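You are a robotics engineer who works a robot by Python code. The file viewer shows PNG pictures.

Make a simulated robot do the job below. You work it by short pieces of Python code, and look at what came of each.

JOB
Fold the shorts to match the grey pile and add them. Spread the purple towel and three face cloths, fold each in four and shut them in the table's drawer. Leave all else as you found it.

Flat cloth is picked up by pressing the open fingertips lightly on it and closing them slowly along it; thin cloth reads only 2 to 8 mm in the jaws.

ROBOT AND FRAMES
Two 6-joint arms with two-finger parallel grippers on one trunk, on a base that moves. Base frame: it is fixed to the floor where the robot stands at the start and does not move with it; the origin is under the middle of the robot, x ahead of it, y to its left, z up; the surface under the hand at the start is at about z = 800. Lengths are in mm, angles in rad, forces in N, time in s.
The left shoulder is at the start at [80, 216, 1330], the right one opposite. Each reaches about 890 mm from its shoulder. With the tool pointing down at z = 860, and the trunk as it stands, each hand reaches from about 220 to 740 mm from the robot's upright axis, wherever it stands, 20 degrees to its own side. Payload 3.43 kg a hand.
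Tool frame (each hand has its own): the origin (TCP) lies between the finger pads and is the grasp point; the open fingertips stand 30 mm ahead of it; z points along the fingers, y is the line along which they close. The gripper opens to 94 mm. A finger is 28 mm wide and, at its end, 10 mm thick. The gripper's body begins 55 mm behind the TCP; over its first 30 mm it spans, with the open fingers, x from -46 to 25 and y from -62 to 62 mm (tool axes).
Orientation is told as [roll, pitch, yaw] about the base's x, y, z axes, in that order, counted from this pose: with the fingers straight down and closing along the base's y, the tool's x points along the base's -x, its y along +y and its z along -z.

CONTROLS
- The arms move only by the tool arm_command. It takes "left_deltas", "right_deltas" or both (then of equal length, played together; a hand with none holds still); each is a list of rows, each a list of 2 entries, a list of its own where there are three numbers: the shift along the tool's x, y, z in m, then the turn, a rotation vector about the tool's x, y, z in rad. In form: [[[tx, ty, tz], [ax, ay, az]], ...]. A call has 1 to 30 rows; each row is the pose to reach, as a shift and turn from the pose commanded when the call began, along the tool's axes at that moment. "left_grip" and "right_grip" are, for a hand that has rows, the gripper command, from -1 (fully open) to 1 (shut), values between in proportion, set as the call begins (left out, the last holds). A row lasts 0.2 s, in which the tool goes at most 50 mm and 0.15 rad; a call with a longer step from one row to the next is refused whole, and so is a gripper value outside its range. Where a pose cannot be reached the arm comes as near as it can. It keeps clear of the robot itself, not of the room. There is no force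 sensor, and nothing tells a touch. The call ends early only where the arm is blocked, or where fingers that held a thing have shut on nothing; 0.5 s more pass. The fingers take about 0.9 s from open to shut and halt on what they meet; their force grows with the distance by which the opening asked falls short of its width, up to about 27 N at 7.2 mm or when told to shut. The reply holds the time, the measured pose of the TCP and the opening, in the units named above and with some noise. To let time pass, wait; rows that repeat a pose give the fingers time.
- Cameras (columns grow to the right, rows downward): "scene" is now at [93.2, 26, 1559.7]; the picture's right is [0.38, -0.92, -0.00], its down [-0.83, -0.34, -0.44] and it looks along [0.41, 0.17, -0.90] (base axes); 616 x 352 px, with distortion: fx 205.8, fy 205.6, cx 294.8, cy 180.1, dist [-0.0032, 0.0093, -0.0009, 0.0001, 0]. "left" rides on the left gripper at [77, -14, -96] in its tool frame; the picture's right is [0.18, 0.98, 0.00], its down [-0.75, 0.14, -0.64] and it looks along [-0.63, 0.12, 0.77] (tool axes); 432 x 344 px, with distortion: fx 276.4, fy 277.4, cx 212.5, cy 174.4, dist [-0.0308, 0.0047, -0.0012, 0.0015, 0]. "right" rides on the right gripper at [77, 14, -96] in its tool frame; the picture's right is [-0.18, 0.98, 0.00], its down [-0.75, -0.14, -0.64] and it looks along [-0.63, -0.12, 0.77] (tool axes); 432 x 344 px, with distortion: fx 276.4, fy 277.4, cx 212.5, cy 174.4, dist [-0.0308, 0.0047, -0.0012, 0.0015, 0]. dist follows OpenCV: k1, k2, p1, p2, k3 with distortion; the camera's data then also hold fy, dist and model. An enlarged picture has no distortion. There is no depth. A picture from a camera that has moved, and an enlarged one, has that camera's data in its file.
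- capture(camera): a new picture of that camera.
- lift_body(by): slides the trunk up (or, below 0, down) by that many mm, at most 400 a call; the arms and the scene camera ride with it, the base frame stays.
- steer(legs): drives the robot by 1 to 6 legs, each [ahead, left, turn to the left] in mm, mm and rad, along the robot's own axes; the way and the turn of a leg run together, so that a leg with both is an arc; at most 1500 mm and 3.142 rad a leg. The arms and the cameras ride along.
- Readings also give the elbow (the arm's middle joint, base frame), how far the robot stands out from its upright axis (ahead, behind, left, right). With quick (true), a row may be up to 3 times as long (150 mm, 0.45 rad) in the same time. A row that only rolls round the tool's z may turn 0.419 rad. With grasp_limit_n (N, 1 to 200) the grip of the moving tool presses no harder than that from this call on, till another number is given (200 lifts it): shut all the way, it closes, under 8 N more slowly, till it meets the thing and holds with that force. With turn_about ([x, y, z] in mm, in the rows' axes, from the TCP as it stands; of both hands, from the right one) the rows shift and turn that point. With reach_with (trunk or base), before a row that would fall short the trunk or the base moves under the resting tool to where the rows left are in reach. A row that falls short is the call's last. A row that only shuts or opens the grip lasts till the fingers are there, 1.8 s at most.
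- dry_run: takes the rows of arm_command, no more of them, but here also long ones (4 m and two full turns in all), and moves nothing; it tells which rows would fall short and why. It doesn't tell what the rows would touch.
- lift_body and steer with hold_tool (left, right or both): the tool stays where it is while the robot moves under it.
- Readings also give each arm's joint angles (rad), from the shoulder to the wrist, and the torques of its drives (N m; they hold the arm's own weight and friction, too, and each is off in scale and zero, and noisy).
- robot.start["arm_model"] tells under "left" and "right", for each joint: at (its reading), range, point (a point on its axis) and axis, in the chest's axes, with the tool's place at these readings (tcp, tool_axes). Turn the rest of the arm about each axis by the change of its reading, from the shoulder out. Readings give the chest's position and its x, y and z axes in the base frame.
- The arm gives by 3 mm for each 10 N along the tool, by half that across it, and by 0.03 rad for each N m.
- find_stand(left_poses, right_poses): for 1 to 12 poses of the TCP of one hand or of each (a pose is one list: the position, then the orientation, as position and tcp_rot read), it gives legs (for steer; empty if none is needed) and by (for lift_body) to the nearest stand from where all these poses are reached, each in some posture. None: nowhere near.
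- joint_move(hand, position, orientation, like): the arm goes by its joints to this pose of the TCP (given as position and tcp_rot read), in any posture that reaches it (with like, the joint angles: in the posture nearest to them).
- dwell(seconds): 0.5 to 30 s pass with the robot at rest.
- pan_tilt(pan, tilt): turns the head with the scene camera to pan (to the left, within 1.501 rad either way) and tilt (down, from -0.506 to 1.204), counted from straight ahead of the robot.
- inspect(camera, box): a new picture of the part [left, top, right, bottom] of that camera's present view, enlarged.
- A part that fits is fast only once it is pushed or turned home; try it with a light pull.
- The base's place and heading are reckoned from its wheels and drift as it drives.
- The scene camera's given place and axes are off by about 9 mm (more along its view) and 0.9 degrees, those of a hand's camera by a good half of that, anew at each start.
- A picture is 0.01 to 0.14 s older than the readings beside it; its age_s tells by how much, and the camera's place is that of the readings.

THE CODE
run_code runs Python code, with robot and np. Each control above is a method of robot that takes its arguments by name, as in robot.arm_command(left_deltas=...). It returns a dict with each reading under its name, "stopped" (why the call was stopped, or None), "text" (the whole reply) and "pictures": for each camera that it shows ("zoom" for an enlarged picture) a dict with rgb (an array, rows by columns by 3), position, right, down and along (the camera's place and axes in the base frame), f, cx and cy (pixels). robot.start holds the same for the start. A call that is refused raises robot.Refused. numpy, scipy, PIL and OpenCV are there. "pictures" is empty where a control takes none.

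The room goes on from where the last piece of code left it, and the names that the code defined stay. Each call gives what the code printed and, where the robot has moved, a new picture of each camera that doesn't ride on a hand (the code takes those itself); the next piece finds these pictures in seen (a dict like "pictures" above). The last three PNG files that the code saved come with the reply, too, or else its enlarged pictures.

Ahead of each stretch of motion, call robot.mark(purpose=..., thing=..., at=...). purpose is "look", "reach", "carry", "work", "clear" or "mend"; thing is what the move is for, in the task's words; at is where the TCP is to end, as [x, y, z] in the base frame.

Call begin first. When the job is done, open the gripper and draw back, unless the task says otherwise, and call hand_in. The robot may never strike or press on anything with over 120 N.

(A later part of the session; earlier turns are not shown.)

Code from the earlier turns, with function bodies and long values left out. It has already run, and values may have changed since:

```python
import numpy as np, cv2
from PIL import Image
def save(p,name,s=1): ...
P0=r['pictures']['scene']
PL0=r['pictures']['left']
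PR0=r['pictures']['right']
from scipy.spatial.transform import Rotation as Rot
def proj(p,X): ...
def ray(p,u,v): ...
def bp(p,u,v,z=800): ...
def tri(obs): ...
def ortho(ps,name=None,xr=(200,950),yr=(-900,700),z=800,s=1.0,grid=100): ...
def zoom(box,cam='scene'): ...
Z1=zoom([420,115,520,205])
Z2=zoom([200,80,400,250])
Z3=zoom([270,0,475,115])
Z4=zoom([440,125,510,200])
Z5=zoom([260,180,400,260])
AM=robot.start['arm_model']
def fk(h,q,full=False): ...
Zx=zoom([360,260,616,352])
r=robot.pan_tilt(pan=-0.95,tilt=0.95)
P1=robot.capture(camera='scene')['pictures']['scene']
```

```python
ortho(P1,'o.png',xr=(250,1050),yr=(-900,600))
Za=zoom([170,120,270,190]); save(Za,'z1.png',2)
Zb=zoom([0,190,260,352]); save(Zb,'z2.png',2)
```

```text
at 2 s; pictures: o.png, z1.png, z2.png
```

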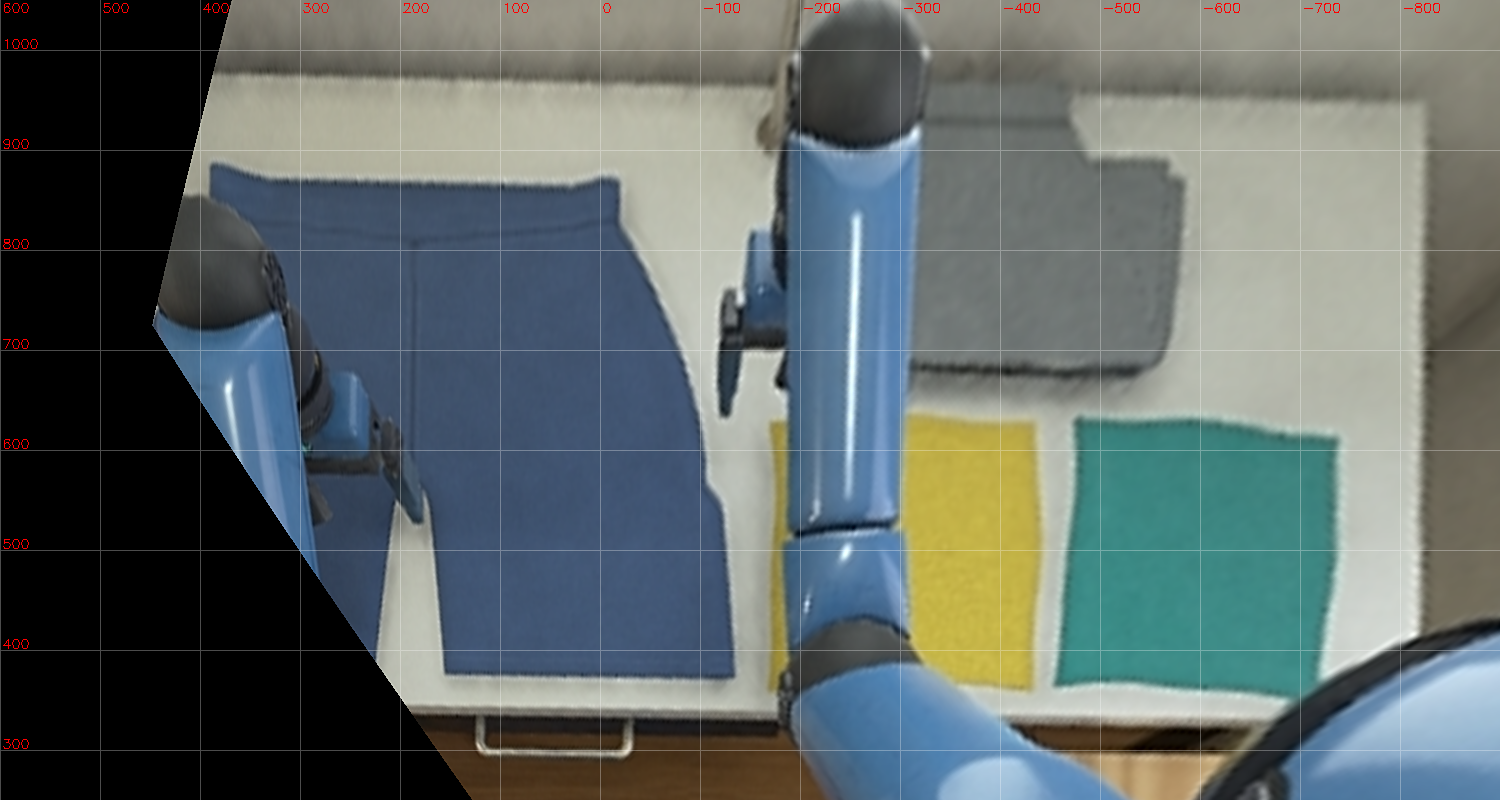

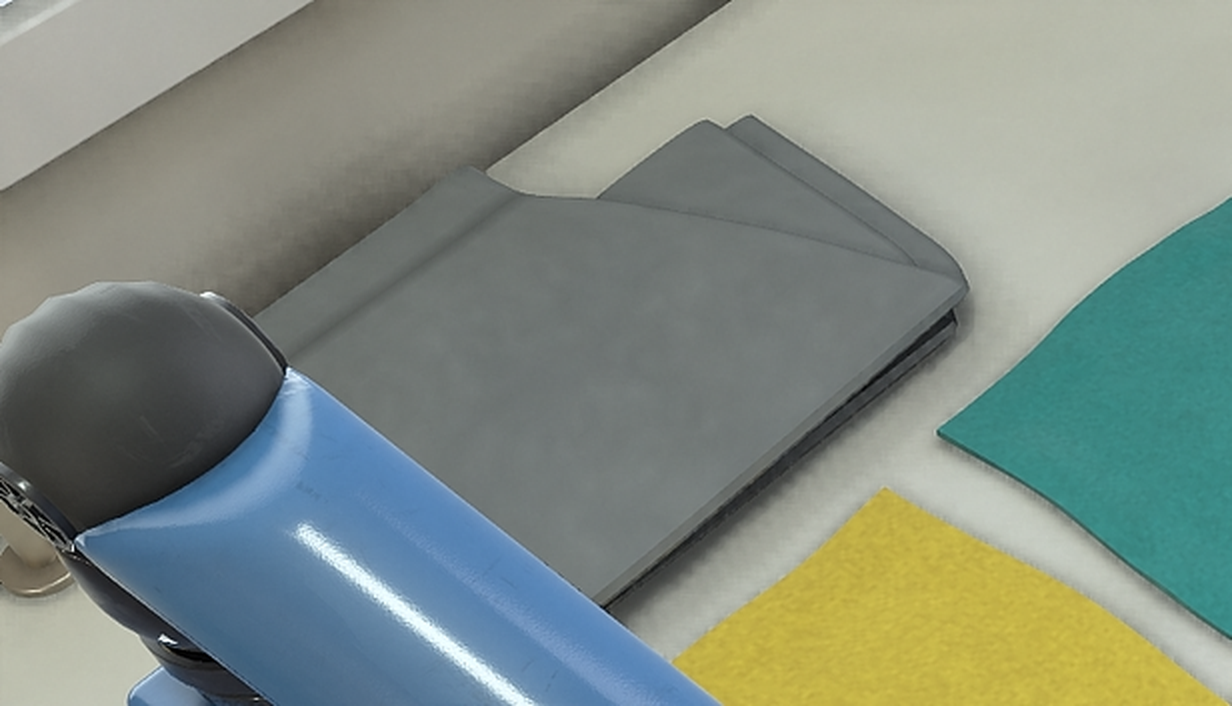

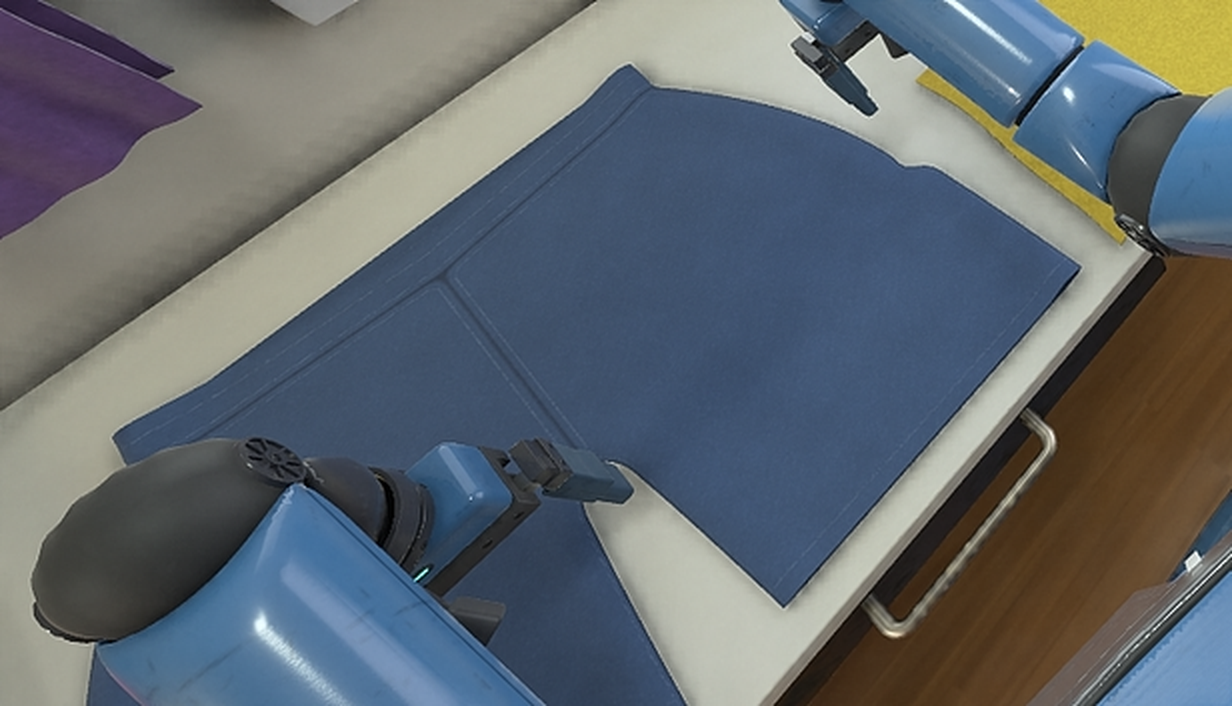

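```python
from scipy.optimize import least_squares
CAL={'scene':np.zeros(6),'left':np.zeros(6),'right':np.zeros(6)}
def cor(p,c):
    if isinstance(c,str): c=CAL[c]
    A=np.stack([p['right'],p['down'],p['along']],1).astype(float)
    U,_,Vt=np.linalg.svd(A); A=U@Vt
    B=A@Rot.from_rotvec(c[3:]/1000).as_matrix()
    q=dict(p); q['position']=p['position']+A@c[:3]; q['right'],q['down'],q['along']=B.T
    return q
def h2(u,v,s=2): return ((u+.5)/s-.5,(v+.5)/s-.5)
OBS=[] # name, cam, pic, u, v, sigma
def ob(n,cam,p,u,v,s=2,sg=1.): OBS.append((n,cam,p,*h2(u,v,s),sg))
S='scene'
for n,u,v in [('hro',966,409),('hri',330,159),('ynl',1036,472),('hdl',323,330),('hdr',640,463)]: ob(n,S,Z5,u,v,sg=1.5 if n[:2]!='hd' else 4)
for n,u,v in [('tnl',517,218),('ynl',94,64)]: ob(n,S,Zx,u,v)
for n,u,v in [('pw',590,97),('tfl',579,694),('yfr',481,666)]: ob(n,S,Z4,u,v,sg=2)
for n,u,v in [('wr',453,87),('wl',294,37),('yfl',498,195),('fR',485,187)]: ob(n,S,Z2,u,v,1)
for n,u,v in [('hro',1080,268),('hri',784,606),('wr',630,64),('wl',113,436),('yfl',917,80),('ynl',1122,243),('hdl',893,632),('hdr',1050,440),('fR',872,113),('fL',630,494),('crotch',612,463)]: ob(n,S,Zb,u,v,sg=1 if n[:2]!='hd' and n[0]!='f' else 2)
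for n,u,v in [('tfl',938,431),('yfr',885,488),('pw',472,167)]: ob(n,S,Za,u,v,sg=1.5)
ob('yfl','right',PR0,432,245); ob('crotch','left',PL0,300,305)
KNOWN={'fR':(np.array([584.2,-173.2+52,888.1]),3),'fL':(np.array([514.4,210.4-52,840.9]),3)}
ONT={'hro':4,'hri':4,'ynl':3,'tnl':3,'tfl':3,'yfr':3,'yfl':3,'wr':5,'wl':5,'crotch':4}
def ba(zt=(800,8),verbose=True):
    names=sorted({o[0] for o in OBS}); X0=[]
    for n in names:
        o=[o for o in OBS if o[0]==n][0]; X0.append(KNOWN[n][0] if n in KNOWN else bp(o[2],o[3],o[4],800))
    def res(x):
        c={'scene':x[:6],'left':x[6:12],'right':x[12:18]}; z=x[18]; P=dict(zip(names,x[19:].reshape(-1,3))); r=[]
        for n,cam,p,u,v,sg in OBS: r+=list((proj(cor(p,c[cam]),P[n])-[u,v])/sg)
        r+=list(x[:6]/[5,5,8,10,10,10])+list(x[6:12]/[3,3,4,6,6,6])+list(x[12:18]/[3,3,4,6,6,6])+[(z-zt[0])/zt[1]]
        for n in names:
            if n in KNOWN: r+=list((P[n]-KNOWN[n][0])/KNOWN[n][1])
            if n in ONT: r.append((P[n][2]-z-ONT[n])/2)
        return np.array(r)
    s=least_squares(res,np.r_[np.zeros(18),800,np.ravel(X0)],loss='soft_l1')
    x=s.x; CAL['scene'],CAL['left'],CAL['right']=x[:6],x[6:12],x[12:18]
    P=dict(zip(names,x[19:].reshape(-1,3)))
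    if verbose:
        print({k:v.round(1) for k,v in CAL.items()},'z',x[18]); 
        for n in names: print(n,P[n].round(1),[ (proj(cor(o[2],o[1]),P[n])-o[3:5]).round(1) for o in OBS if o[0]==n])
    return P
PT=ba()
a=ortho(cor(P0,S),xr=(250,1050),yr=(-900,600)); b=ortho(cor(P1,S),xr=(250,1050),yr=(-900,600))
Image.fromarray(cv2.addWeighted(a,.5,b,.5,0)).save('o.png')
```

```text
{'scene': array([ -3.9,  -6.4,   9.5,  11. ,  -6.2, -11.2]), 'left': array([-2.6, -0. , -0.8,  0. , -1.8, -0.1]), 'right': array([ 3.5,  8.7,  0.9, -3.4,  2.5,  0.5])} z 794.3187074269317
crotch [565.6 169.1 797.9] [array([-0.2,  0.2]), array([-0.2, -0. ])]
fL [512.7 158.4 840. ] [array([-0.8, -0.8])]
fR [ 582.9 -124.9  888. ] [array([-0.8, -0.4]), array([ 0.5, -1. ])]
hdl [329.9 123.2 735.9] [array([ 0.6, -1.2]), array([0.4, 0.4])]
hdr [335.7 -33.4 712.5] [array([ 0.5, -1. ]), array([0.4, 0.3])]
hri [385.  144.2 798.3] [array([ 0. , -0.1]), array([0., 0.])]
hro [ 385.9 -144.4  798.6] [array([-0.8, -0.2]), array([ 0.5, -0.6])]
pw [ 982.7 -471.8  801.9] [array([-0.3,  1.1]), array([-0.4, -0.5])]
tfl [ 651.2 -484.   797.1] [array([ 1.8, -0.3]), array([-0.4,  1.4])]
tnl [ 381.8 -464.8  797.3] [array([ 0., -0.])]
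wl [888.  383.4 799.5] [array([-1.4, -0.4]), array([ 0.3, -0.2])]
wr [881.3 -23.5 799.3] [array([-0.2,  0.6]), array([-0.3, -0.4])]
yfl [ 640.1 -177.3  797.3] [array([0.6, 0.2]), array([0.4, 0.9]), array([0.2, 0.3])]
yfr [ 647.4 -443.9  797.3] [array([-0.1, -0.1]), array([ 0.1, -0. ])]
ynl [ 372.1 -179.6  797.2] [array([1.5, 0.6]), array([-0.7, -0.6]), array([0. , 0.3])]
at 2 s; pictures: o.png
```

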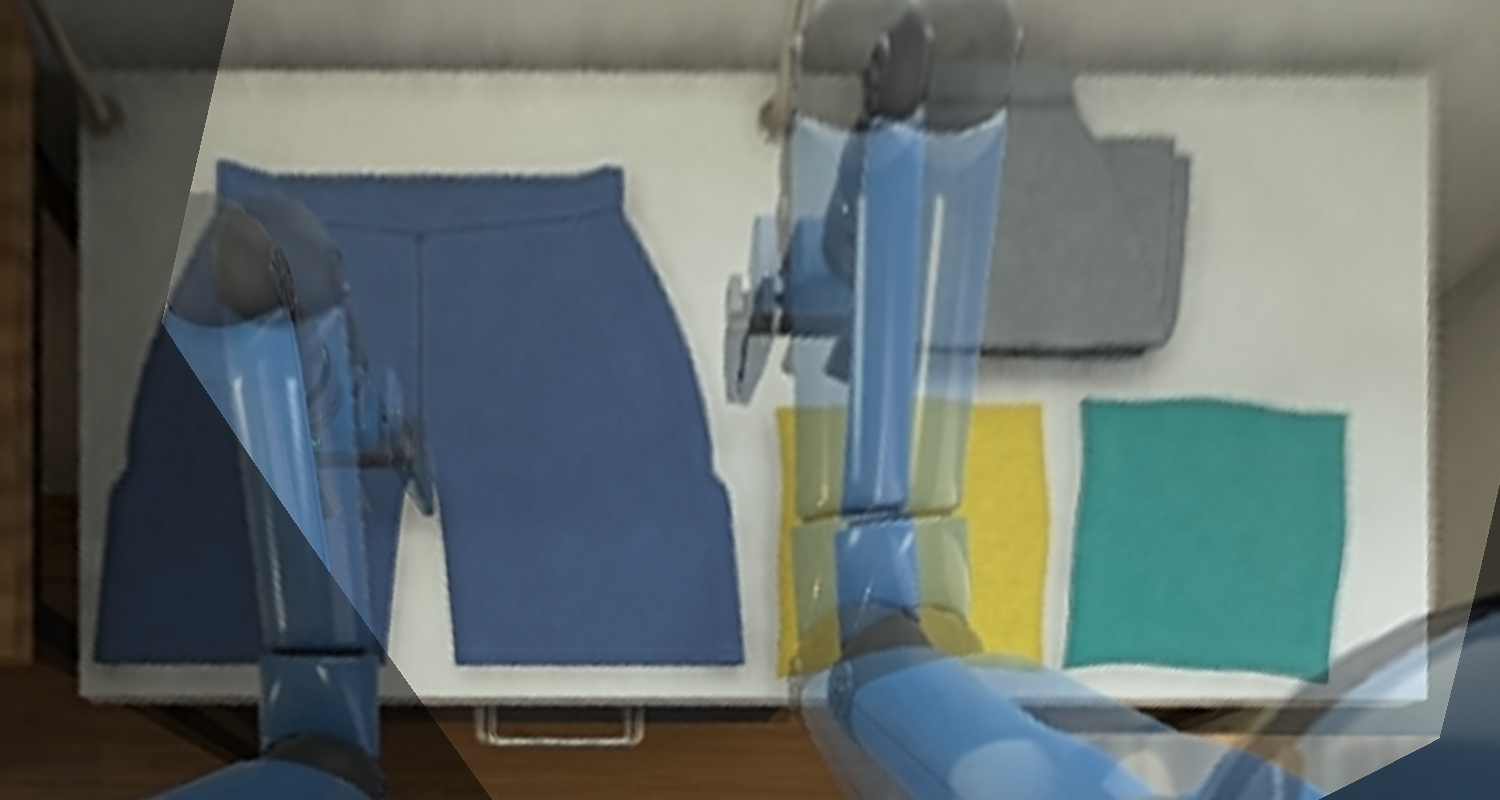

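```python
R0=np.diag([-1.,1,-1])
def RR(r=0,p=0,y=0): return Rot.from_euler('xyz',[r,p,y]).as_matrix()@R0
def Rz(a): return Rot.from_rotvec([0,0,a]).as_matrix()
def Rx(a): return Rot.from_rotvec([a,0,0]).as_matrix()
def Ry(a): return Rot.from_rotvec([0,a,0]).as_matrix()
def rpy(R): return Rot.from_matrix(R@R0).as_euler('xyz')
L1=np.hypot(37,362.3); L2=np.hypot(37,317.6); a1=np.arctan2(37,362.3); a2=np.arctan2(37,317.6)
LIM=np.array(AM['left']['range'])
def ik(h,T,R,st):
    # st=(bx,by,heading,chest z) -> list of (q,margin,points)
    B=Rz(st[2]); o=np.array([st[0],st[1],st[3]],float); sg=1 if h=='left' else -1
    t=B.T@(np.array(T,float)-o); A=B.T@R; Sh=np.array([79.7,215.6*sg,0])
    W=t-205*A[:,2]; d=W-Sh; az=np.arctan2(d[1],d[0]); r=np.hypot(d[0],d[1]); D=np.hypot(r,d[2])
    if D>=L1+L2-1 or D<60: return []
    e=np.arccos((D*D-L1*L1-L2*L2)/(2*L1*L2)); b=np.arccos((L1*L1+D*D-L2*L2)/(2*L1*D))
    up=np.arctan2(r,-d[2])-b; q2=up-a1; q4=e+a1+a2
    F=Rz(az)@Ry(-(q2+q4)); M=F.T@A@R0
    E=Sh+Rz(az)@np.array([L1*np.sin(up),0,-L1*np.cos(up)])
    c=np.arccos(np.clip(M[2,2],-1,1)); out=[]
    for s in (1,-1):
        al=np.arctan2(s*M[1,2],s*M[0,2]); ga=np.arctan2(s*M[2,1],-s*M[2,0])
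        q=np.array([az*sg,q2,0,q4,al*sg,-s*c,ga*sg])
        m=min(min(q[i]-LIM[i,0],LIM[i,1]-q[i]) for i in (0,1,3,4,5,6))
        out.append((q,m,[B@x+o for x in (Sh,E,W,t)],L1+L2-D))
    return out
st0=(0.3,0,0,1329.7)
print(ik('left',[514.4,210.4,870.9],RR(0,.002,0),st0)[0][:2]); print(ik('right',[584.2,-173.2,918.1],RR(),st0)[0][:2])
for h in ('left','right'):
    q=ik(h,[600,100,900],RR(.3,-.4,.5),st0)[0][0]; T,A=fk(h,q); print(T+[0,0,1329.7],rpy(A))
def segd(a,b,c,d):
    s=np.linspace(0,1,9)[:,None]; P=a+s*(b-a); Q=c+s*(d-c)
    return np.linalg.norm(P[:,None]-Q[None],axis=-1).min()
def armgap(pl,pr):
    rad=[60,48,65]
    return min(segd(pl[i],pl[i+1],pr[j],pr[j+1])-rad[i]-rad[j] for i in range(3) for j in range(3))
def evalst(st,TL,RL,TR,RRt):
    a=ik('left',TL,RL,st); b=ik('right',TR,RRt,st)
    if not a or not b: return None
    a=a[0];b=b[0]
    return a[1],b[1],a[3],b[3],armgap(a[2],b[2]),min(a[2][1][2],b[2][1][2])
for name,TL,TR in [('start',[415,480,828],[835,362,824]),('end',[415,-125,845],[835,-5,840])]:
  for hd in (0,.2,.35,.5):
    best=[]
    for by in range(-180,500,20):
      for cz in (1200,1240,1280,1320):
        for tilt in (.3,.45,.6):
            e=evalst((60,by,hd,cz),TL,RR(),TR,RR(0,-tilt,0))
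            if e and min(e[:2])>.04 and min(e[2:4])>8 and e[4]>20: best.append((by,cz,tilt))
    print(name,hd,{(cz,t):(min(b[0] for b in best if b[1:]==(cz,t)),max(b[0] for b in best if b[1:]==(cz,t))) for cz,t in sorted({b[1:] for b in best})})
```

```text
(array([-1.19586765e-02,  2.55244786e-01,  0.00000000e+00,  1.70845565e+00,
        2.59110493e-05, -1.96570029e+00,  1.19686210e-02]), np.float64(0.041429706406509004))
(array([-0.08389622,  0.48378632,  0.        ,  1.51091986, -0.        ,
       -1.99470618,  0.08389622]), np.float64(0.01242382269693687))
[599.79798905  99.96168996 900.22642313] [ 0.29985496 -0.40028106  0.50005489]
[599.78282957 100.01825418 900.12887585] [ 0.299905   -0.40023897  0.49999788]
start 0 {(1320, 0.6): (460, 480)}
start 0.2 {(1320, 0.3): (440, 480), (1320, 0.45): (360, 480), (1320, 0.6): (320, 480)}
start 0.35 {(1320, 0.3): (340, 480), (1320, 0.45): (280, 480), (1320, 0.6): (240, 480)}
start 0.5 {(1320, 0.3): (260, 460), (1320, 0.45): (220, 460), (1320, 0.6): (180, 460)}
end 0 {}
end 0.2 {}
end 0.35 {}
end 0.5 {}
at 2 s; pictures: none, as the robot has not moved
```

```python
def score(st,TL,RL,TR,RRt):
    e=evalst(st,TL,RL,TR,RRt)
    if not e: return -100
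    return min(e[0]*500,e[1]*500,e[2]*2,e[3]*2,e[4])
import itertools
def search(Tn,Tf,near,hds,bys,bx=60,czs=(1240,1280,1320,1360)):
    for hd in hds:
        out=[]
        for by,cz,tf,pn,rn in itertools.product(bys,czs,(.3,.55),(0,.25),(0,-.3,.3)):
            Rn=RR(rn,-pn,0); Rf=RR(0,-tf,0)
            s=score((bx,by,hd,cz),*((Tn,Rn,Tf,Rf) if near=='left' else (Tf,Rf,Tn,Rn)))
            if s>10: out.append((round(s),by,cz,tf,pn,rn))
        out.sort(reverse=True)
        print(near,hd,len(out),(min(o[1] for o in out),max(o[1] for o in out)) if out else '',out[:3])
print('A end'); search([415,-125,845],[835,-5,840],'left',(0,.3,.6,.9),range(-400,0,40))
print('B start'); search([415,480,828],[835,362,824],'right',(0,-.3,-.6,-.9),range(400,800,40))
print('B end'); search([415,-125,845],[835,-5,840],'right',(0,-.3,-.6,-.9),range(-100,400,40))
```

```text
A end
left 0 0  []
left 0.3 7 (-160, -40) [(17, -80, 1280, 0.3, 0.25, -0.3), (14, -40, 1320, 0.3, 0.25, 0.3), (14, -40, 1320, 0.3, 0.25, -0.3)]
left 0.6 34 (-280, -40) [(43, -240, 1280, 0.55, 0.25, -0.3), (39, -160, 1320, 0.3, 0.25, -0.3), (38, -200, 1240, 0.3, 0.25, -0.3)]
left 0.9 58 (-360, -40) [(60, -280, 1280, 0.3, 0.25, -0.3), (54, -320, 1280, 0.55, 0.25, -0.3), (51, -240, 1320, 0.3, 0.25, -0.3)]
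B start
right 0 0  []
right -0.3 7 (400, 520) [(22, 520, 1240, 0.55, 0.25, 0.3), (16, 480, 1280, 0.55, 0.25, 0.3), (15, 400, 1360, 0.55, 0.25, 0.3)]
right -0.6 39 (400, 640) [(47, 560, 1240, 0.3, 0.25, 0.3), (38, 520, 1280, 0.3, 0.25, 0.3), (37, 600, 1240, 0.55, 0.25, 0.3)]
right -0.9 68 (400, 720) [(55, 640, 1320, 0.55, 0.25, 0.3), (54, 640, 1240, 0.3, 0.25, 0.3), (53, 600, 1320, 0.3, 0.25, 0.3)]
B end
right 0 18 (-100, 20) [(84, -100, 1240, 0.55, 0.25, 0.3), (68, -60, 1240, 0.55, 0.25, 0.3), (55, -100, 1280, 0.55, 0.25, 0.3)]
right -0.3 137 (-100, 140) [(126, -20, 1280, 0.55, 0.25, 0.3), (120, -60, 1320, 0.55, 0.25, 0.3), (111, 20, 1280, 0.55, 0.25, 0.3)]
right -0.6 279 (-100, 260) [(160, 60, 1320, 0.55, 0.25, 0.3), (143, 20, 1360, 0.55, 0.25, 0.3), (135, 20, 1320, 0.55, 0.25, 0.3)]
right -0.9 375 (-100, 340) [(164, 180, 1320, 0.55, 0.25, 0), (161, 100, 1360, 0.55, 0.25, 0.3), (156, 100, 1320, 0.3, 0.25, 0.3)]
at 2 s; pictures: none, as the robot has not moved
```

```python
from scipy.optimize import differential_evolution
def arcpts(n=7):
    out=[]
    for t in np.linspace(0,np.pi,n):
        out.append((np.array([415,180+303*np.cos(t),830+270*np.sin(t)]),np.array([835,180+183*np.cos(t),826+160*np.sin(t)])))
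    return out
AP=arcpts(5)
for hd in (.6,.75,.9,1.05):
  def f(x):
    st=(x[0],x[1],hd,x[2]); s=[]
    for k,(a,b) in enumerate(AP):
        s.append(score(st,a,RR(x[5]*k/4,-x[3],0),b,RR(0,-x[4],0)))
    return -min(s)-.01*np.mean(s)
  r=differential_evolution(f,[(0,60),(-100,150),(1220,1420),(0,.35),(0,.55),(-.3,.3)],maxiter=25,popsize=8,seed=1,polish=False)
  x=r.x; print(hd,-r.fun,x.round(2))
  for k,(a,b) in enumerate(AP): print('  ',np.round(evalst((x[0],x[1],hd,x[2]),a,RR(x[5]*k/4,-x[3],0),b,RR(0,-x[4],0)) or 0,2))
```

```text
0.6 -100.55526709658433 [ 5.55600e+01 -8.90300e+01  1.34798e+03  3.20000e-01  2.40000e-01
 -2.40000e-01]
   0
   0
   0
   [-2.00000e-02  4.90000e-01  2.83940e+02  4.09500e+01  6.04000e+00
  1.00804e+03]
   [6.4000e-01 6.0000e-01 1.5821e+02 1.5100e+01 5.3340e+01 9.9546e+02]
0.75 -100.27288996965893 [ 5.7420e+01  8.1770e+01  1.4188e+03  3.4000e-01  3.5000e-01 -2.0000e-01]
   0
   [1.70000e-01 6.40000e-01 2.40190e+02 1.73600e+01 1.74610e+02 1.07087e+03]
   [-3.00000e-02  5.00000e-01  2.74540e+02  9.17500e+01  9.64000e+00
  1.08506e+03]
   [ 3.30000e-01  5.90000e-01  1.60030e+02  1.00890e+02 -9.04700e+01
  1.10268e+03]
   [3.40000e-01 8.80000e-01 1.70800e+01 4.14400e+01 3.56400e+01 1.11252e+03]
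0.9 -52.14193005016634 [ 5.91200e+01  1.48600e+02  1.36883e+03  3.50000e-01  3.60000e-01
 -2.40000e-01]
   [6.40000e-01 6.70000e-01 1.33370e+02 1.98900e+01 2.03070e+02 1.02116e+03]
   [7.0000e-02 4.9000e-01 2.4536e+02 9.5200e+01 1.1179e+02 1.0347e+03]
   [-9.00000e-02  3.00000e-01  2.47450e+02  1.51820e+02 -5.05900e+01
  1.06338e+03]
   [ 2.7000e-01  4.2000e-01  1.2906e+02  1.4236e+02 -5.2090e+01  1.0507e+03]
   [1.70000e-01 7.70000e-01 1.49000e+00 7.93200e+01 3.85600e+01 1.04905e+03]
1.05 -41.5792990234547 [ 5.97800e+01  9.68000e+01  1.37471e+03  3.40000e-01  4.40000e-01
 -5.00000e-02]
   [7.1000e-01 7.0000e-01 8.7690e+01 2.2720e+01 2.0936e+02 1.0489e+03]
   [1.30000e-01 5.60000e-01 2.05450e+02 1.02520e+02 1.21580e+02 1.05447e+03]
   [-8.00000e-02  3.80000e-01  2.34300e+02  1.65620e+02 -4.03000e+01
  1.05708e+03]
   [ 2.10000e-01  5.10000e-01  1.33200e+02  1.59300e+02 -3.98200e+01
  1.04366e+03]
   [9.00000e-02 6.80000e-01 5.51000e+00 9.36900e+01 5.01600e+01 1.04144e+03]
at 2 s; pictures: none, as the robot has not moved
```

```python
def best(fun,bounds,seed=1,it=40):
    r=differential_evolution(fun,bounds,maxiter=it,popsize=10,seed=seed,polish=False); return r.x,-r.fun
def score2(st,TL,RL,TR,RRt):
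    e=evalst(st,TL,RL,TR,RRt)
    if not e:
        pen=0
        for h,T,R in (('left',TL,RL),('right',TR,RRt)):
            sg=1 if h=='left' else -1
            Sh=np.array([st[0],st[1],st[3]])+Rz(st[2])@[79.7,215.6*sg,0]
            pen+=max(0,np.linalg.norm(np.array(T)-205*R[:,2]-Sh)-682)
        return -100-pen
    return min(e[0]*500,e[1]*500,e[2]*2,e[3]*2,e[4])
for hd in (.4,.55,.7,.85):
  for rn in (0,-.3):
    x,s=best(lambda x:-score2((60,x[0],hd,x[1]),[420,-120,845],RR(rn,-x[2],0),[835,-5,840],RR(0,-x[3],0)),[(-150,0),(1240,1400),(0,.5),(0,.55)],it=15)
    print('end',hd,rn,round(s),x.round(2))
for hd in (.3,.45,.6):
    x,s=best(lambda x:-score2((60,x[0],hd,x[1]),[420,480,828],RR(0,-x[2],0),[835,362,824],RR(0,-x[3],0)),[(100,260),(1240,1400),(0,.3),(0,.45)],it=15)
    print('start',hd,round(s),x.round(2))
```

```text
end 0.4 0 40 [-4.88000e+00  1.33151e+03  4.90000e-01  2.20000e-01]
end 0.4 -0.3 47 [-1.47430e+02  1.27321e+03  5.00000e-01  4.60000e-01]
end 0.55 0 53 [-1.09000e+00  1.36311e+03  4.70000e-01  1.90000e-01]
end 0.55 -0.3 58 [-1.40250e+02  1.31186e+03  4.90000e-01  3.50000e-01]
end 0.7 0 67 [-2.74000e+00  1.38728e+03  4.90000e-01  1.70000e-01]
end 0.7 -0.3 67 [-1.30540e+02  1.33421e+03  4.80000e-01  2.30000e-01]
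end 0.85 0 78 [-1.43000e+00  1.38698e+03  5.00000e-01  1.00000e-01]
end 0.85 -0.3 73 [-6.62700e+01  1.38855e+03  5.00000e-01  1.60000e-01]
start 0.3 47 [2.56500e+02 1.24126e+03 2.80000e-01 4.50000e-01]
start 0.45 97 [2.58760e+02 1.25995e+03 2.90000e-01 4.50000e-01]
start 0.6 138 [2.59580e+02 1.28006e+03 2.90000e-01 4.50000e-01]
at 2 s; pictures: none, as the robot has not moved
```

```python
LAST=robot.start
def stand(r=None):
    r=r or LAST; c=r['chest position']; ax=np.array(r['chest axes']); return (c[0],c[1],np.arctan2(ax[0][1],ax[0][0]),c[2])
def meas(h,r=None):
    r=r or LAST; return np.array(r[h+'_position'],float),RR(*r[h+'_tcp_rot'])
CMD={h:meas(h) for h in ('left','right')}
def rows(h,poses):
    T0,A0=CMD[h]
    return [[list(map(float,A0.T@(np.array(T,float)-T0)/1000)),list(map(float,Rot.from_matrix(A0.T@A).as_rotvec()))] for T,A in poses]
def tost(st,poses):
    s0=stand(); B=Rz(s0[2]-st[2])
    return [(B@(np.array(T,float)-[st[0],st[1],st[3]])+[s0[0],s0[1],s0[3]],B@A) for T,A in poses]
def dry(L=None,R=None,st=None):
    kw={}
    if L is not None: kw['left_deltas']=rows('left',tost(st,L) if st else L)
    if R is not None: kw['right_deltas']=rows('right',tost(st,R) if st else R)
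    try: r=robot.dry_run(**kw)
    except robot.Refused as e: return 'REFUSED '+str(e)
    return r['text']
for st,rn,pn,pf in [((60,0,.55,1363),0,.47,.19),((60,-140,.55,1312),-.3,.49,.35),((60,-100,.45,1300),-.3,.45,.4)]:
    print(st,dry([([420,100,1000],RR(rn,-pn,0)),([420,-120,845],RR(rn,-pn,0))],[([835,-5,900],RR(0,-pf,0)),([835,-5,840],RR(0,-pf,0))],st))
```

```text
(60, 0, 0.55, 1363) left hand would fall short: row 2 (row 2: the arm would meet the robot's body; short by 243.0 mm and 0.0 rad; no clear posture reaches the last pose from here; it does with the base -141.0 mm ahead and -141.0 to the left; with reach_with the robot looks for a place from which the rows are in reach)
(60, -140, 0.55, 1312) every row is in reach
(60, -100, 0.45, 1300) left hand would fall short: row 1 (row 1: joint 5 at its end (1 is at the shoulder); short by 201.0 mm and 0.541 rad; the last pose is in reach with the trunk moved by 50.0 mm; with reach_with the robot looks for a place from which the rows are in reach)
at 2 s; pictures: scene
```

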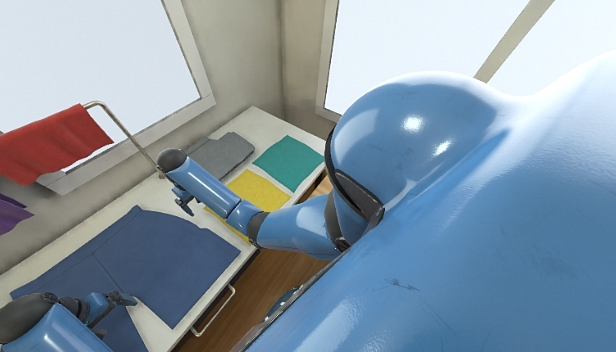

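```python
from scipy.spatial.transform import Slerp
from scipy.interpolate import PchipInterpolator
def toworld(st_from,st_to,pose):
    B=Rz(st_to[2]-st_from[2]); T,A=pose
    return B@(np.array(T,float)-[st_from[0],st_from[1],st_from[3]])+[st_to[0],st_to[1],st_to[3]],B@A
def leg(a,b):
    # constant-twist leg from stand a to stand b
    d=Rz(-a[2])[:2,:2]@(np.array(b[:2])-np.array(a[:2])); th=b[2]-a[2]
    if abs(th)>1e-4:
        V=np.array([[np.sin(th),-(1-np.cos(th))],[1-np.cos(th),np.sin(th)]])/th; d=np.linalg.solve(V,d)
    return [float(d[0]),float(d[1]),float(th)]
for SA,SB in [((60,230,.5,1330),(70,-130,.62,1330)),((60,240,.5,1330),(70,-120,.62,1330))]:
  N0=([420,470,829],RR(0,-.15,0)); F0=([835,352,826],RR(0,-.5,0))
  N1=([425,335,1040],RR(-.15,-.7,0)); F1=([835,312,945],RR(0,-.5,0))
  N2=toworld(SA,SB,N1); F2=toworld(SA,SB,F1)
  N3=([420,-118,845],RR(-.3,-.45,0)); F3=([835,0,840],RR(0,-.4,0))
  print(N2[0].round(),F2[0].round())
  for st,n,f in [(SA,N0,F0),(SA,N1,F1),(SB,N2,F2),(SB,N3,F3)]: print(np.round(evalst(st,*n,*f) or 0,2))
  print(dry([([430,440,900],N0[1]),N0,([420,440,950],RR(0,-.45,0)),N1],[([800,340,900],F0[1]),F0,([835,340,900],F0[1]),F1],SA))
  print(dry([N2,([420,-70,960],RR(-.3,-.6,0)),N3],[F2,([835,15,900],F3[1]),F3],SB))
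```

```text
[ 420.   18. 1040.] [830.  44. 945.]
[2.7000e-01 7.4000e-01 2.1409e+02 2.5910e+01 1.5504e+02 9.6919e+02]
[1.5000e-01 5.7000e-01 3.7028e+02 9.2520e+01 3.2860e+01 9.7012e+02]
[1.5000e-01 5.7000e-01 3.7028e+02 9.2520e+01 3.2860e+01 9.7012e+02]
[6.8000e-01 7.6000e-01 2.1139e+02 4.9160e+01 3.4820e+01 9.6830e+02]
every row is in reach
left hand would fall short: row 3 (row 3: the arm would meet the robot's body; short by 5.0 mm and 0.0 rad; no clear posture reaches the last pose from here; it does with the base -100.0 mm ahead and 0.0 to the left; it does with the tool turned by [-0.192, 0.14, -0.122] rad about the base axes; with reach_with the robot looks for a place from which the rows are in reach)
[ 421.   18. 1040.] [831.  44. 945.]
[2.7000e-01 7.8000e-01 2.1425e+02 3.0000e+01 1.4978e+02 9.6916e+02]
[1.6000e-01 5.6000e-01 3.6721e+02 9.6380e+01 2.7410e+01 9.7059e+02]
[1.6000e-01 5.6000e-01 3.6721e+02 9.6380e+01 2.7410e+01 9.7059e+02]
[6.8000e-01 7.5000e-01 2.0814e+02 5.3180e+01 2.8780e+01 9.6882e+02]
every row is in reach
left hand would fall short: row 3 (row 3: the arm would meet the robot's body; short by 39.0 mm and 0.052 rad; no clear posture reaches the last pose from here; it does with the base -71.0 mm ahead and -71.0 to the left; it does with the tool turned by [-0.192, 0.14, -0.122] rad about the base axes; with reach_with the robot looks for a place from which the rows are in reach)
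at 2 s; pictures: scene
```

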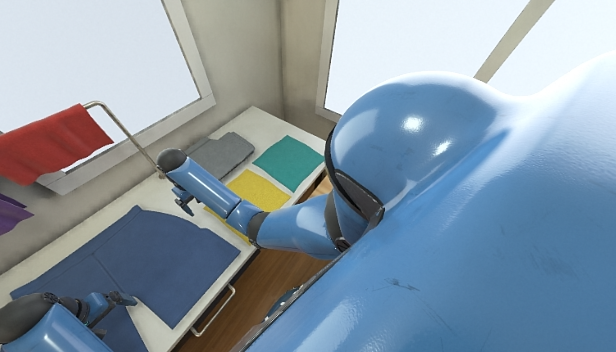

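```python
def gv(w): return float(np.clip(1-2*w/94,-1,1))
def upd(r):
    global LAST
    LAST=r
    return r
def brief(r):
    s='t=%.1f '%r['clock']
    for h in ('left','right'):
        T,A=meas(h,r); s+='%s %s rpy%s w%.1f err%s | '%(h[0],T.round(1),rpy(A).round(2),r[h+'_gripper_width'],(T-CMD[h][0]).round(1))
    print(s,'stand',np.round(stand(r),3),'STOP:'+str(r['stopped']) if r['stopped'] else '')
def plan(W,v=42,w=.125,ease=True):
    hs=list(W); n=len(W[hs[0]]); P={};Q={}
    for h in hs:
        ps=[CMD[h]]+list(W[h]); P[h]=np.array([p[0] for p in ps],float); Q[h]=Rot.from_matrix(np.array([p[1] for p in ps]))
    dt=np.array([max(max(np.linalg.norm(P[h][i+1]-P[h][i])/v,(Q[h][i+1]*Q[h][i].inv()).magnitude()/w) for h in hs) for i in range(n)])+1e-3
    t=np.r_[0,np.cumsum(dt)]; td=np.linspace(0,t[-1],400)
    fp={h:PchipInterpolator(t,P[h]) for h in hs}; fq={h:Slerp(t,Q[h]) for h in hs}
    c=np.zeros(399)
    for h in hs:
        p=fp[h](td); q=fq[h](td)
        c=np.maximum(c,np.maximum(np.linalg.norm(np.diff(p,axis=0),axis=1)/v,(q[1:]*q[:-1].inv()).magnitude()/w))
    s=np.r_[0,np.cumsum(c+1e-9)]
    N=max(1,int(np.ceil(s[-1]+(1 if ease and s[-1]>2 else 0))))
    wt=np.ones(N)
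    if ease and s[-1]>2: wt[0]=wt[-1]=.5
    tt=np.clip(np.interp(np.cumsum(wt)/wt.sum()*s[-1],s,td),0,t[-1])
    return {h:list(zip(fp[h](tt),fq[h](tt).as_matrix())) for h in hs}
def play(PL,gl=None,gr=None,check=True,quiet=False,**kw):
    N=len(next(iter(PL.values())))
    if check:
        k=max(1,int(np.ceil(N/30))); idx=list(range(N-1,-1,-k))[::-1]
        txt=dry(*[[PL[h][i] for i in idx] if h in PL else None for h in ('left','right')])
        if 'every row is in reach' not in txt: raise RuntimeError(txt)
    for i in range(0,N,30):
        a=dict(kw)
        for h,g in (('left',gl),('right',gr)):
            if h in PL:
                a[h+'_deltas']=rows(h,PL[h][i:i+30])
                if g is not None: a[h+'_grip']=gv(g)
        r=upd(robot.arm_command(**a))
        if r['stopped']:
            print(r['text'])
            for h in PL: CMD[h]=meas(h)
            brief(r); raise RuntimeError('stopped: '+str(r['stopped']))
        for h in PL: CMD[h]=PL[h][min(N,i+30)-1]
    if not quiet: brief(r)
    return r
def go(L=None,R=None,gl=None,gr=None,v=42,w=.125,**kw):
    W={}
    if L is not None: W['left']=L
    if R is not None: W['right']=R
    return play(plan(W,v,w),gl,gr,**kw)
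def drive(st,legs=None):
    s0=stand(); r=upd(robot.steer(legs=legs or [leg(s0,st)])); s1=stand()
    for h in CMD: CMD[h]=toworld(s0,s1,CMD[h])
    brief(r)
    if r['stopped']: print(r['text'])
    return r
def lift(by):
    s0=stand(); r=upd(robot.lift_body(by=by)); s1=stand()
    for h in CMD: CMD[h]=toworld(s0,s1,CMD[h])
    brief(r); return r
def cap(c): return cor(robot.capture(camera=c)['pictures'][c],c)
def zm(box,c='scene'): return cor(zoom(box,c),c)
def mark(p,t,at): robot.mark(purpose=p,thing=t,at=[float(x) for x in at])
SA=(55,235,.5,1329.7)
HL=([405,468,890],RR(0,-.12,0)); HR=([800,350,890],RR(0,-.5,0))
s0=stand()
mark('reach','shorts',HL[0])
go([toworld(SA,s0,HL)],[toworld(SA,s0,HR)],gl=50,gr=50)
Pp=cap('right'); save(Pp,'r.png',2)
Pq=cap('scene'); Zq=zm([150,115,270,200]); save(Zq,'z1.png',2)
```

```text
t=3.7 l [418.6  36.1 889.8] rpy[ 0.   -0.12 -0.5 ] w50.0 err[-0.6 -0.6 -0.2] | r [ 709.6 -256.4  890.1] rpy[ 0.  -0.5 -0.5] w50.4 err[ 0.4 -0.1  0.1] |  stand [3.0000e-01 0.0000e+00 0.0000e+00 1.3297e+03]
at 4 s; pictures: scene, r.png, z1.png
```

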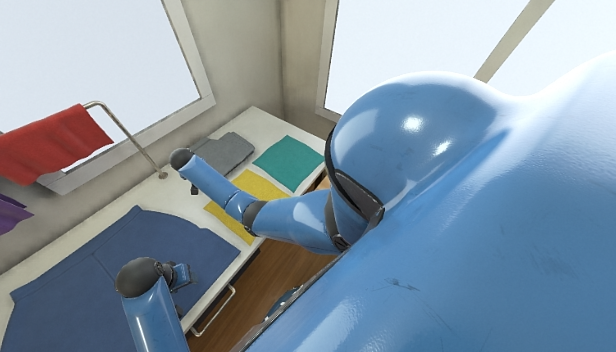

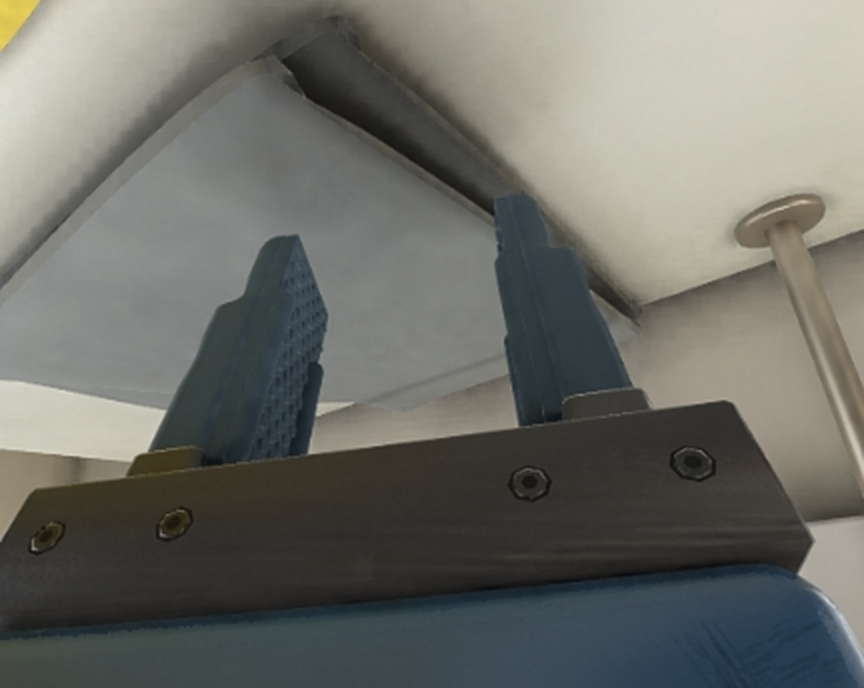

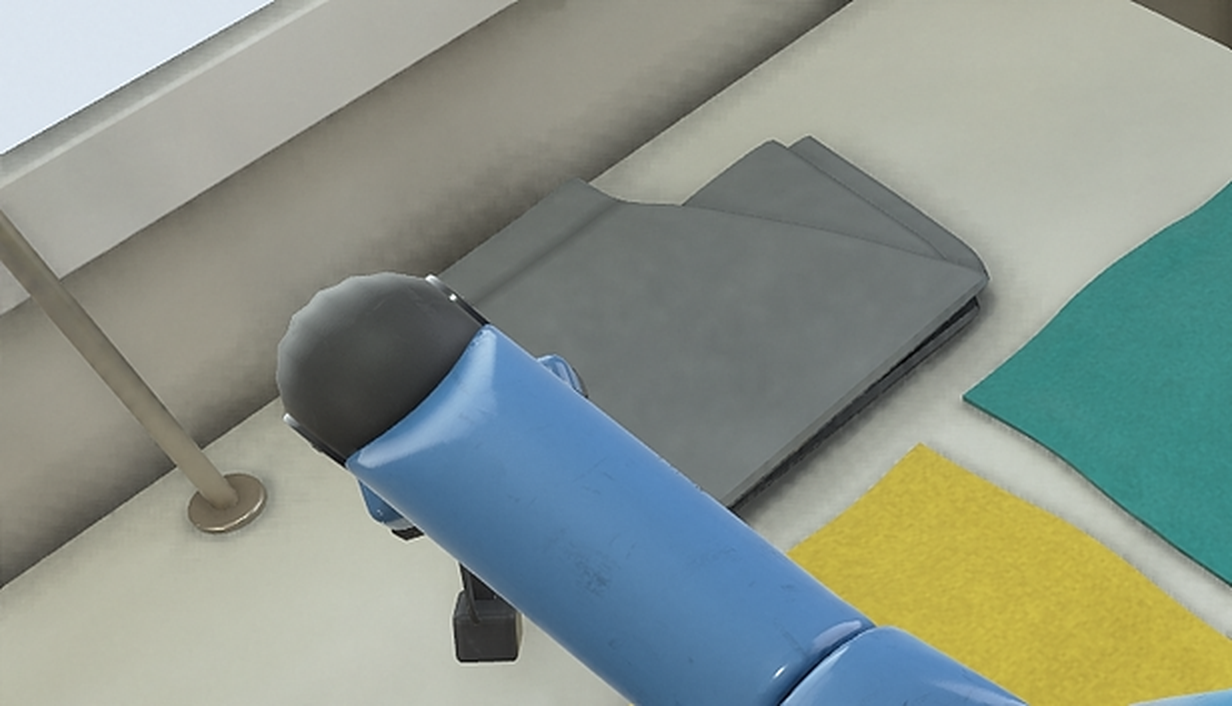

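```python
Pl=cap('left'); save(Pl,'l.png',2)
Zr=zoom([150,0,432,230],'right'); save(Zr,'r.png',2); print(Zr['rgb'].shape)
Zs=zoom([0,190,260,352]); save(Zs,'z1.png',2)
PlRaw=robot.capture(camera='left')['pictures']['left']; PpRaw=robot.capture(camera='right')['pictures']['right']; ZqRaw=zoom([150,115,270,200])
```

```text
(343, 432, 3)
at 4 s; pictures: l.png, r.png, z1.png
```

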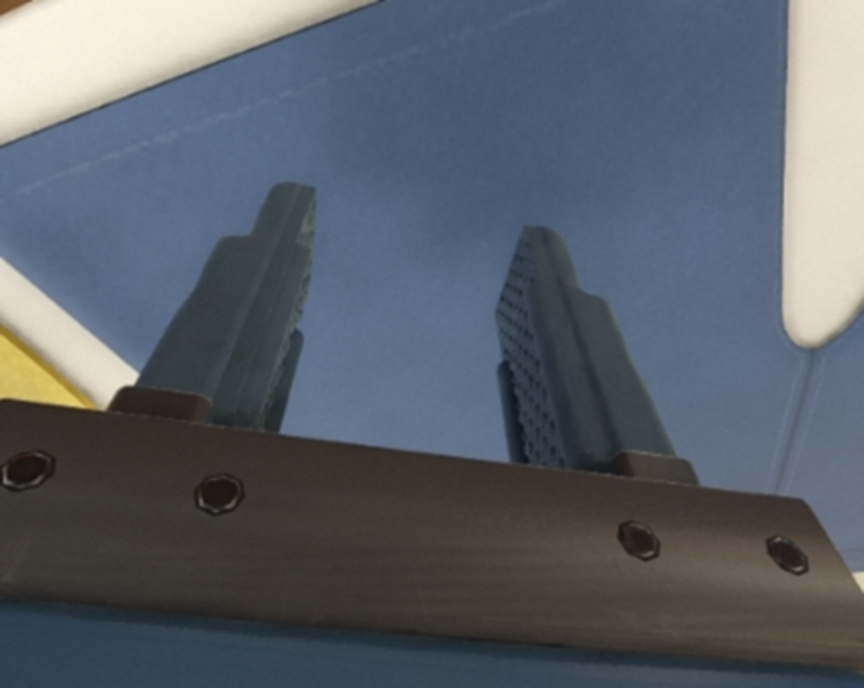

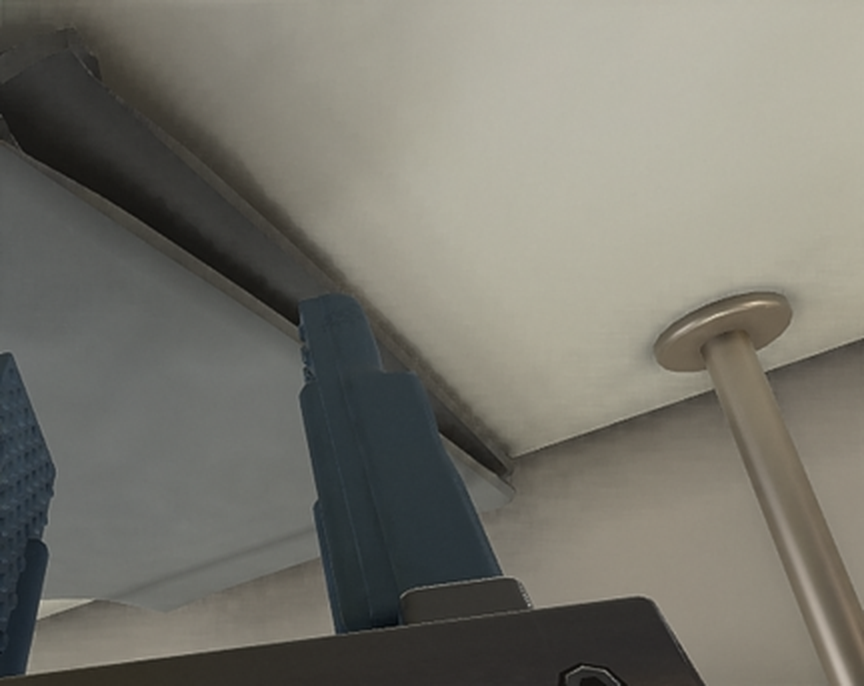

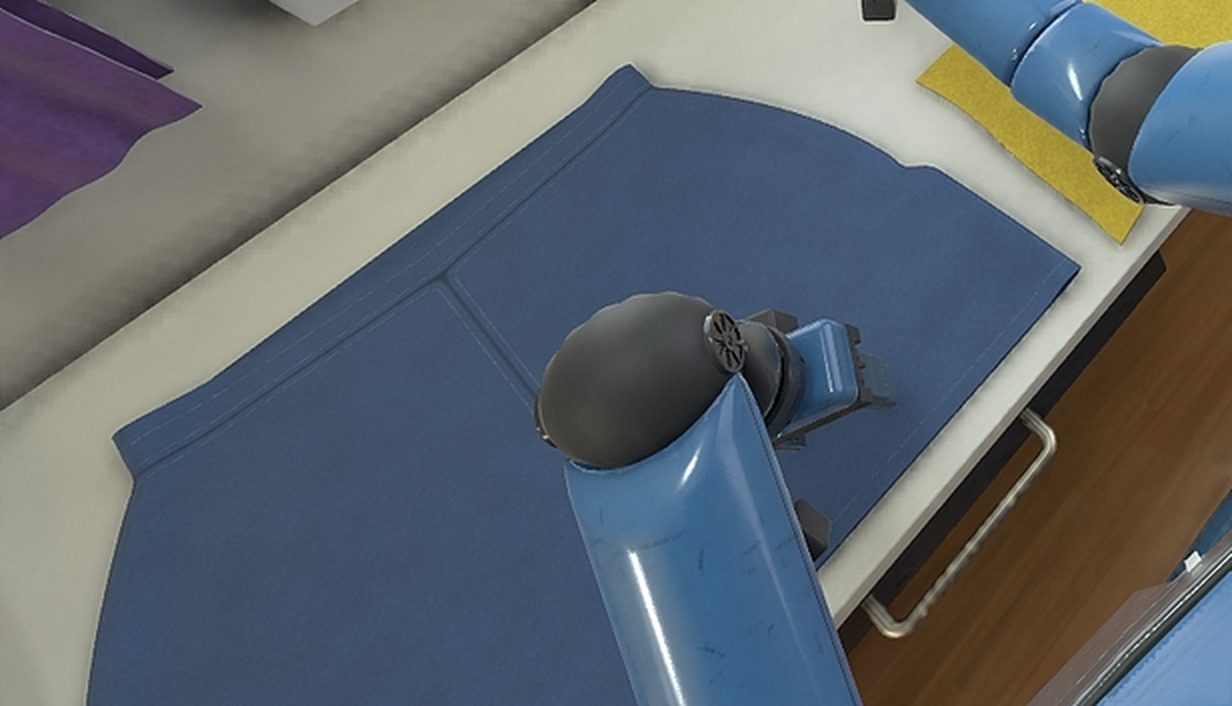

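```python
ob('crotch','left',PlRaw,810,348); ob('foot','right',PpRaw,781,222,sg=1.5); ob('foot',S,ZqRaw,227,500,sg=2); ob('pw',S,ZqRaw,580,179,sg=1.5); ob('pw','right',PpRaw,403,409,sg=2)
ob('foot',S,Z1,55,36,1,sg=1.5); ONT['foot']=6
TOBS=[('left',PL0,robot.start,-1,222,171),('left',PL0,robot.start,1,612,241),('left',PlRaw,LAST,-1,316,187),('left',PlRaw,LAST,1,525,226),
      ('right',PR0,robot.start,-1,219,250),('right',PR0,robot.start,1,584,183),('right',PpRaw,LAST,-1,297,236),('right',PpRaw,LAST,1,496,198)]
def ba(zt=(800,8),verbose=True):
    names=sorted({o[0] for o in OBS}); X0=[]
    for n in names:
        o=[o for o in OBS if o[0]==n][0]; X0.append(KNOWN[n][0] if n in KNOWN else bp(o[2],o[3],o[4],800))
    def res(x):
        c={'scene':x[:6],'left':x[6:12],'right':x[12:18]}; z=x[18]; P=dict(zip(names,x[21:].reshape(-1,3))); r=[]
        for h,p,rd,s,u,v in TOBS:
            T,A=meas(h,rd); r+=list((proj(cor(p,c[h]),T+A@[x[19],s*rd[h+'_gripper_width']/2,x[20]])-h2(u,v))/1.)
        for n,cam,p,u,v,sg in OBS: r+=list((proj(cor(p,c[cam]),P[n])-[u,v])/sg)
        r+=list(x[:6]/[5,5,8,10,10,10])+list(x[6:12]/[3,3,4,6,6,6])+list(x[12:18]/[3,3,4,6,6,6])+[(z-zt[0])/zt[1],(x[19]-9)/4,(x[20]-29.5)/1]
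        for n in names:
            if n in KNOWN: r+=list((P[n]-KNOWN[n][0])/KNOWN[n][1])
            if n in ONT: r.append((P[n][2]-z-ONT[n])/2)
        return np.array(r)
    s=least_squares(res,np.r_[np.zeros(18),800,9,30,np.ravel(X0)],loss='soft_l1')
    x=s.x; CAL['scene'],CAL['left'],CAL['right']=x[:6],x[6:12],x[12:18]
    P=dict(zip(names,x[21:].reshape(-1,3)))
    if verbose:
        print({k:v.round(1) for k,v in CAL.items()},'z',x[18:21].round(1),'tips',s.fun[:2*len(TOBS)].round(1))
        for n in names: print(n,P[n].round(1),[ list((proj(cor(o[2],o[1]),P[n])-o[3:5]).round(1).tolist()) for o in OBS if o[0]==n])
    return P
PT=ba()
pp=cor(PpRaw,'right')
for n,u,v in [('top near-left',272,57),('bot near-left',337,17),('top far-left',638,333),('bot far-left',640,312)]:
    print(n,[bp(pp,*h2(u,v),z).round() for z in (805,820,835)])
```

```text
{'scene': array([ -4.9,  -6. ,  12.2,   8.9,  -6.8, -13.4]), 'left': array([ 2.3,  3.3,  8. ,  1.5, -0.2, -6.1]), 'right': array([ 5.8,  1.3,  0.9, -7.1,  3.8,  7.9])} z [790.1  12.1  29.1] tips [-0.  -0.3 -0.1 -0.1  0.6  0.9 -0.   0.2  0.2  0.1  0.4  0.5  0.1 -1.4
 -0.7 -0.3]
crotch [572.7 175.2 793.5] [[-5.2, -0.3], [-0.7, 0.0], [0.1, -0.9]]
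fL [511.7 158.7 839.7] [[-1.0, -1.3]]
fR [ 581.4 -123.2  887.2] [[-0.5, -0.6], [0.4, -1.0]]
foot [ 932.7 -177.   795.1] [[0.6, 0.7], [-0.3, 0.7], [0.7, 0.6]]
hdl [328.2 123.5 736.2] [[0.8, -1.7], [0.5, 0.5]]
hdr [334.2 -32.4 713. ] [[0.7, -1.3], [0.5, 0.5]]
hri [384.7 145.5 794.1] [[-0.0, -0.6], [0.4, 0.2]]
hro [ 386.1 -143.7  794.4] [[-0.9, -0.4], [0.8, -0.5]]
pw [ 957.  -456.9  819.8] [[1.6, 2.4], [-0.7, 0.1], [-0.7, 0.2], [0.1, -0.7]]
tfl [ 652.4 -482.9  792.9] [[1.3, -0.5], [-0.1, 1.1]]
tnl [ 382.7 -465.1  793.1] [[0.0, 0.0]]
wl [887.6 386.  795.3] [[-1.4, -0.9], [0.4, -0.1]]
wr [881.4 -21.3 795.1] [[-0.2, 0.4], [-0.2, -0.4]]
yfl [ 637.  -174.   793.7] [[-0.6, 1.0], [0.8, 2.4], [-0.0, 1.7]]
yfr [ 648.5 -442.7  793.2] [[-0.5, -0.2], [0.3, -0.3]]
ynl [ 372.3 -179.   793.1] [[1.4, 0.3], [-0.7, -0.8], [0.3, 0.4]]
top near-left [array([ 692., -280.,  805.]), array([ 684., -269.,  820.]), array([ 676., -259.,  835.])]
bot near-left [array([ 695., -258.,  805.]), array([ 687., -250.,  820.]), array([ 679., -242.,  835.])]
top far-left [array([ 997., -276.,  805.]), array([ 956., -266.,  820.]), array([ 914., -256.,  835.])]
bot far-left [array([ 961., -263.,  805.]), array([ 924., -255.,  820.]), array([ 886., -246.,  835.])]
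at 4 s; pictures: none, as the robot has not moved
```

```python
OBS[:]=[o for o in OBS if not(o[0]=='crotch' and o[1]==S)]
PT=ba(verbose=False); print(CAL)
mark('reach','shorts',HL[0])
drive(SA)
upd(robot.pan_tilt(pan=-0.45,tilt=1.0))
PA=robot.capture(camera='scene')['pictures']['scene']; ortho(cor(PA,S),'o.png',xr=(250,1050),yr=(-700,800),z=793)
LA=robot.capture(camera='left')['pictures']['left']; RA=robot.capture(camera='right')['pictures']['right']; save(LA,'l.png',2); save(RA,'r.png',2)
print(LAST['text'])
```

```text
{'scene': array([ -4.17242244,  -2.26404446,  15.61970301,  10.21157594,
        -6.63089298, -13.31061092]), 'left': array([ 2.16528019,  2.9155523 ,  7.36771768, -0.45658479,  1.7187409 ,
       -6.1533971 ]), 'right': array([ 6.00525481,  1.66743313,  0.69513602, -2.65335524,  1.82618736,
        6.53060749])}
t=6.1 l [400.9 468.  889.9] rpy[ 0.   -0.12  0.  ] w50.0 err[-0.3 -0.1 -0.1] | r [796.6 351.7 890.1] rpy[ 0.  -0.5  0. ] w50.4 err[-0.1 -0.   0.1] |  stand [5.2200e+01 2.3360e+02 5.0400e-01 1.3297e+03] 
clock: 7.4
left_position: [401.1, 467.2, 890.0]
left_tcp_rot: [0.0, -0.122, 0.004]
left_gripper_width: 50.0
left_joint angles: [-0.485, 0.072, 0.0, 2.009, 0.002, -1.96, -0.016]
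left_joint torques: [-0.1, 9.74, -0.31, 7.08, 0.04, -0.07, 0.02]
left_elbow: [81.0, 461.0, 971.0]
right_position: [796.9, 350.8, 890.1]
right_tcp_rot: [0.0, -0.497, 0.003]
right_gripper_width: 50.4
right_joint angles: [-0.012, 0.562, 0.0, 1.211, -0.243, -1.337, 0.515]
right_joint torques: [0.58, 17.95, 0.66, 7.64, -0.39, 0.76, -0.12]
right_elbow: [422.0, 193.0, 1043.0]
trunk travel left (down, up): [-661.0, 179.0]
robot x, y, heading: [50.2, 236.2, 0.502]
stands out: [750.0, 380.0, 360.0, 350.0]
chest position: [52.4, 232.8, 1329.7]
chest axes: [[0.8757, 0.4829, -0.0002], [-0.4829, 0.8757, 0.0001], [0.0002, 0.0, 1.0]]
head pan, tilt: [-0.45, 1.002]
at 7 s; pictures: scene, o.png, l.png, r.png
```

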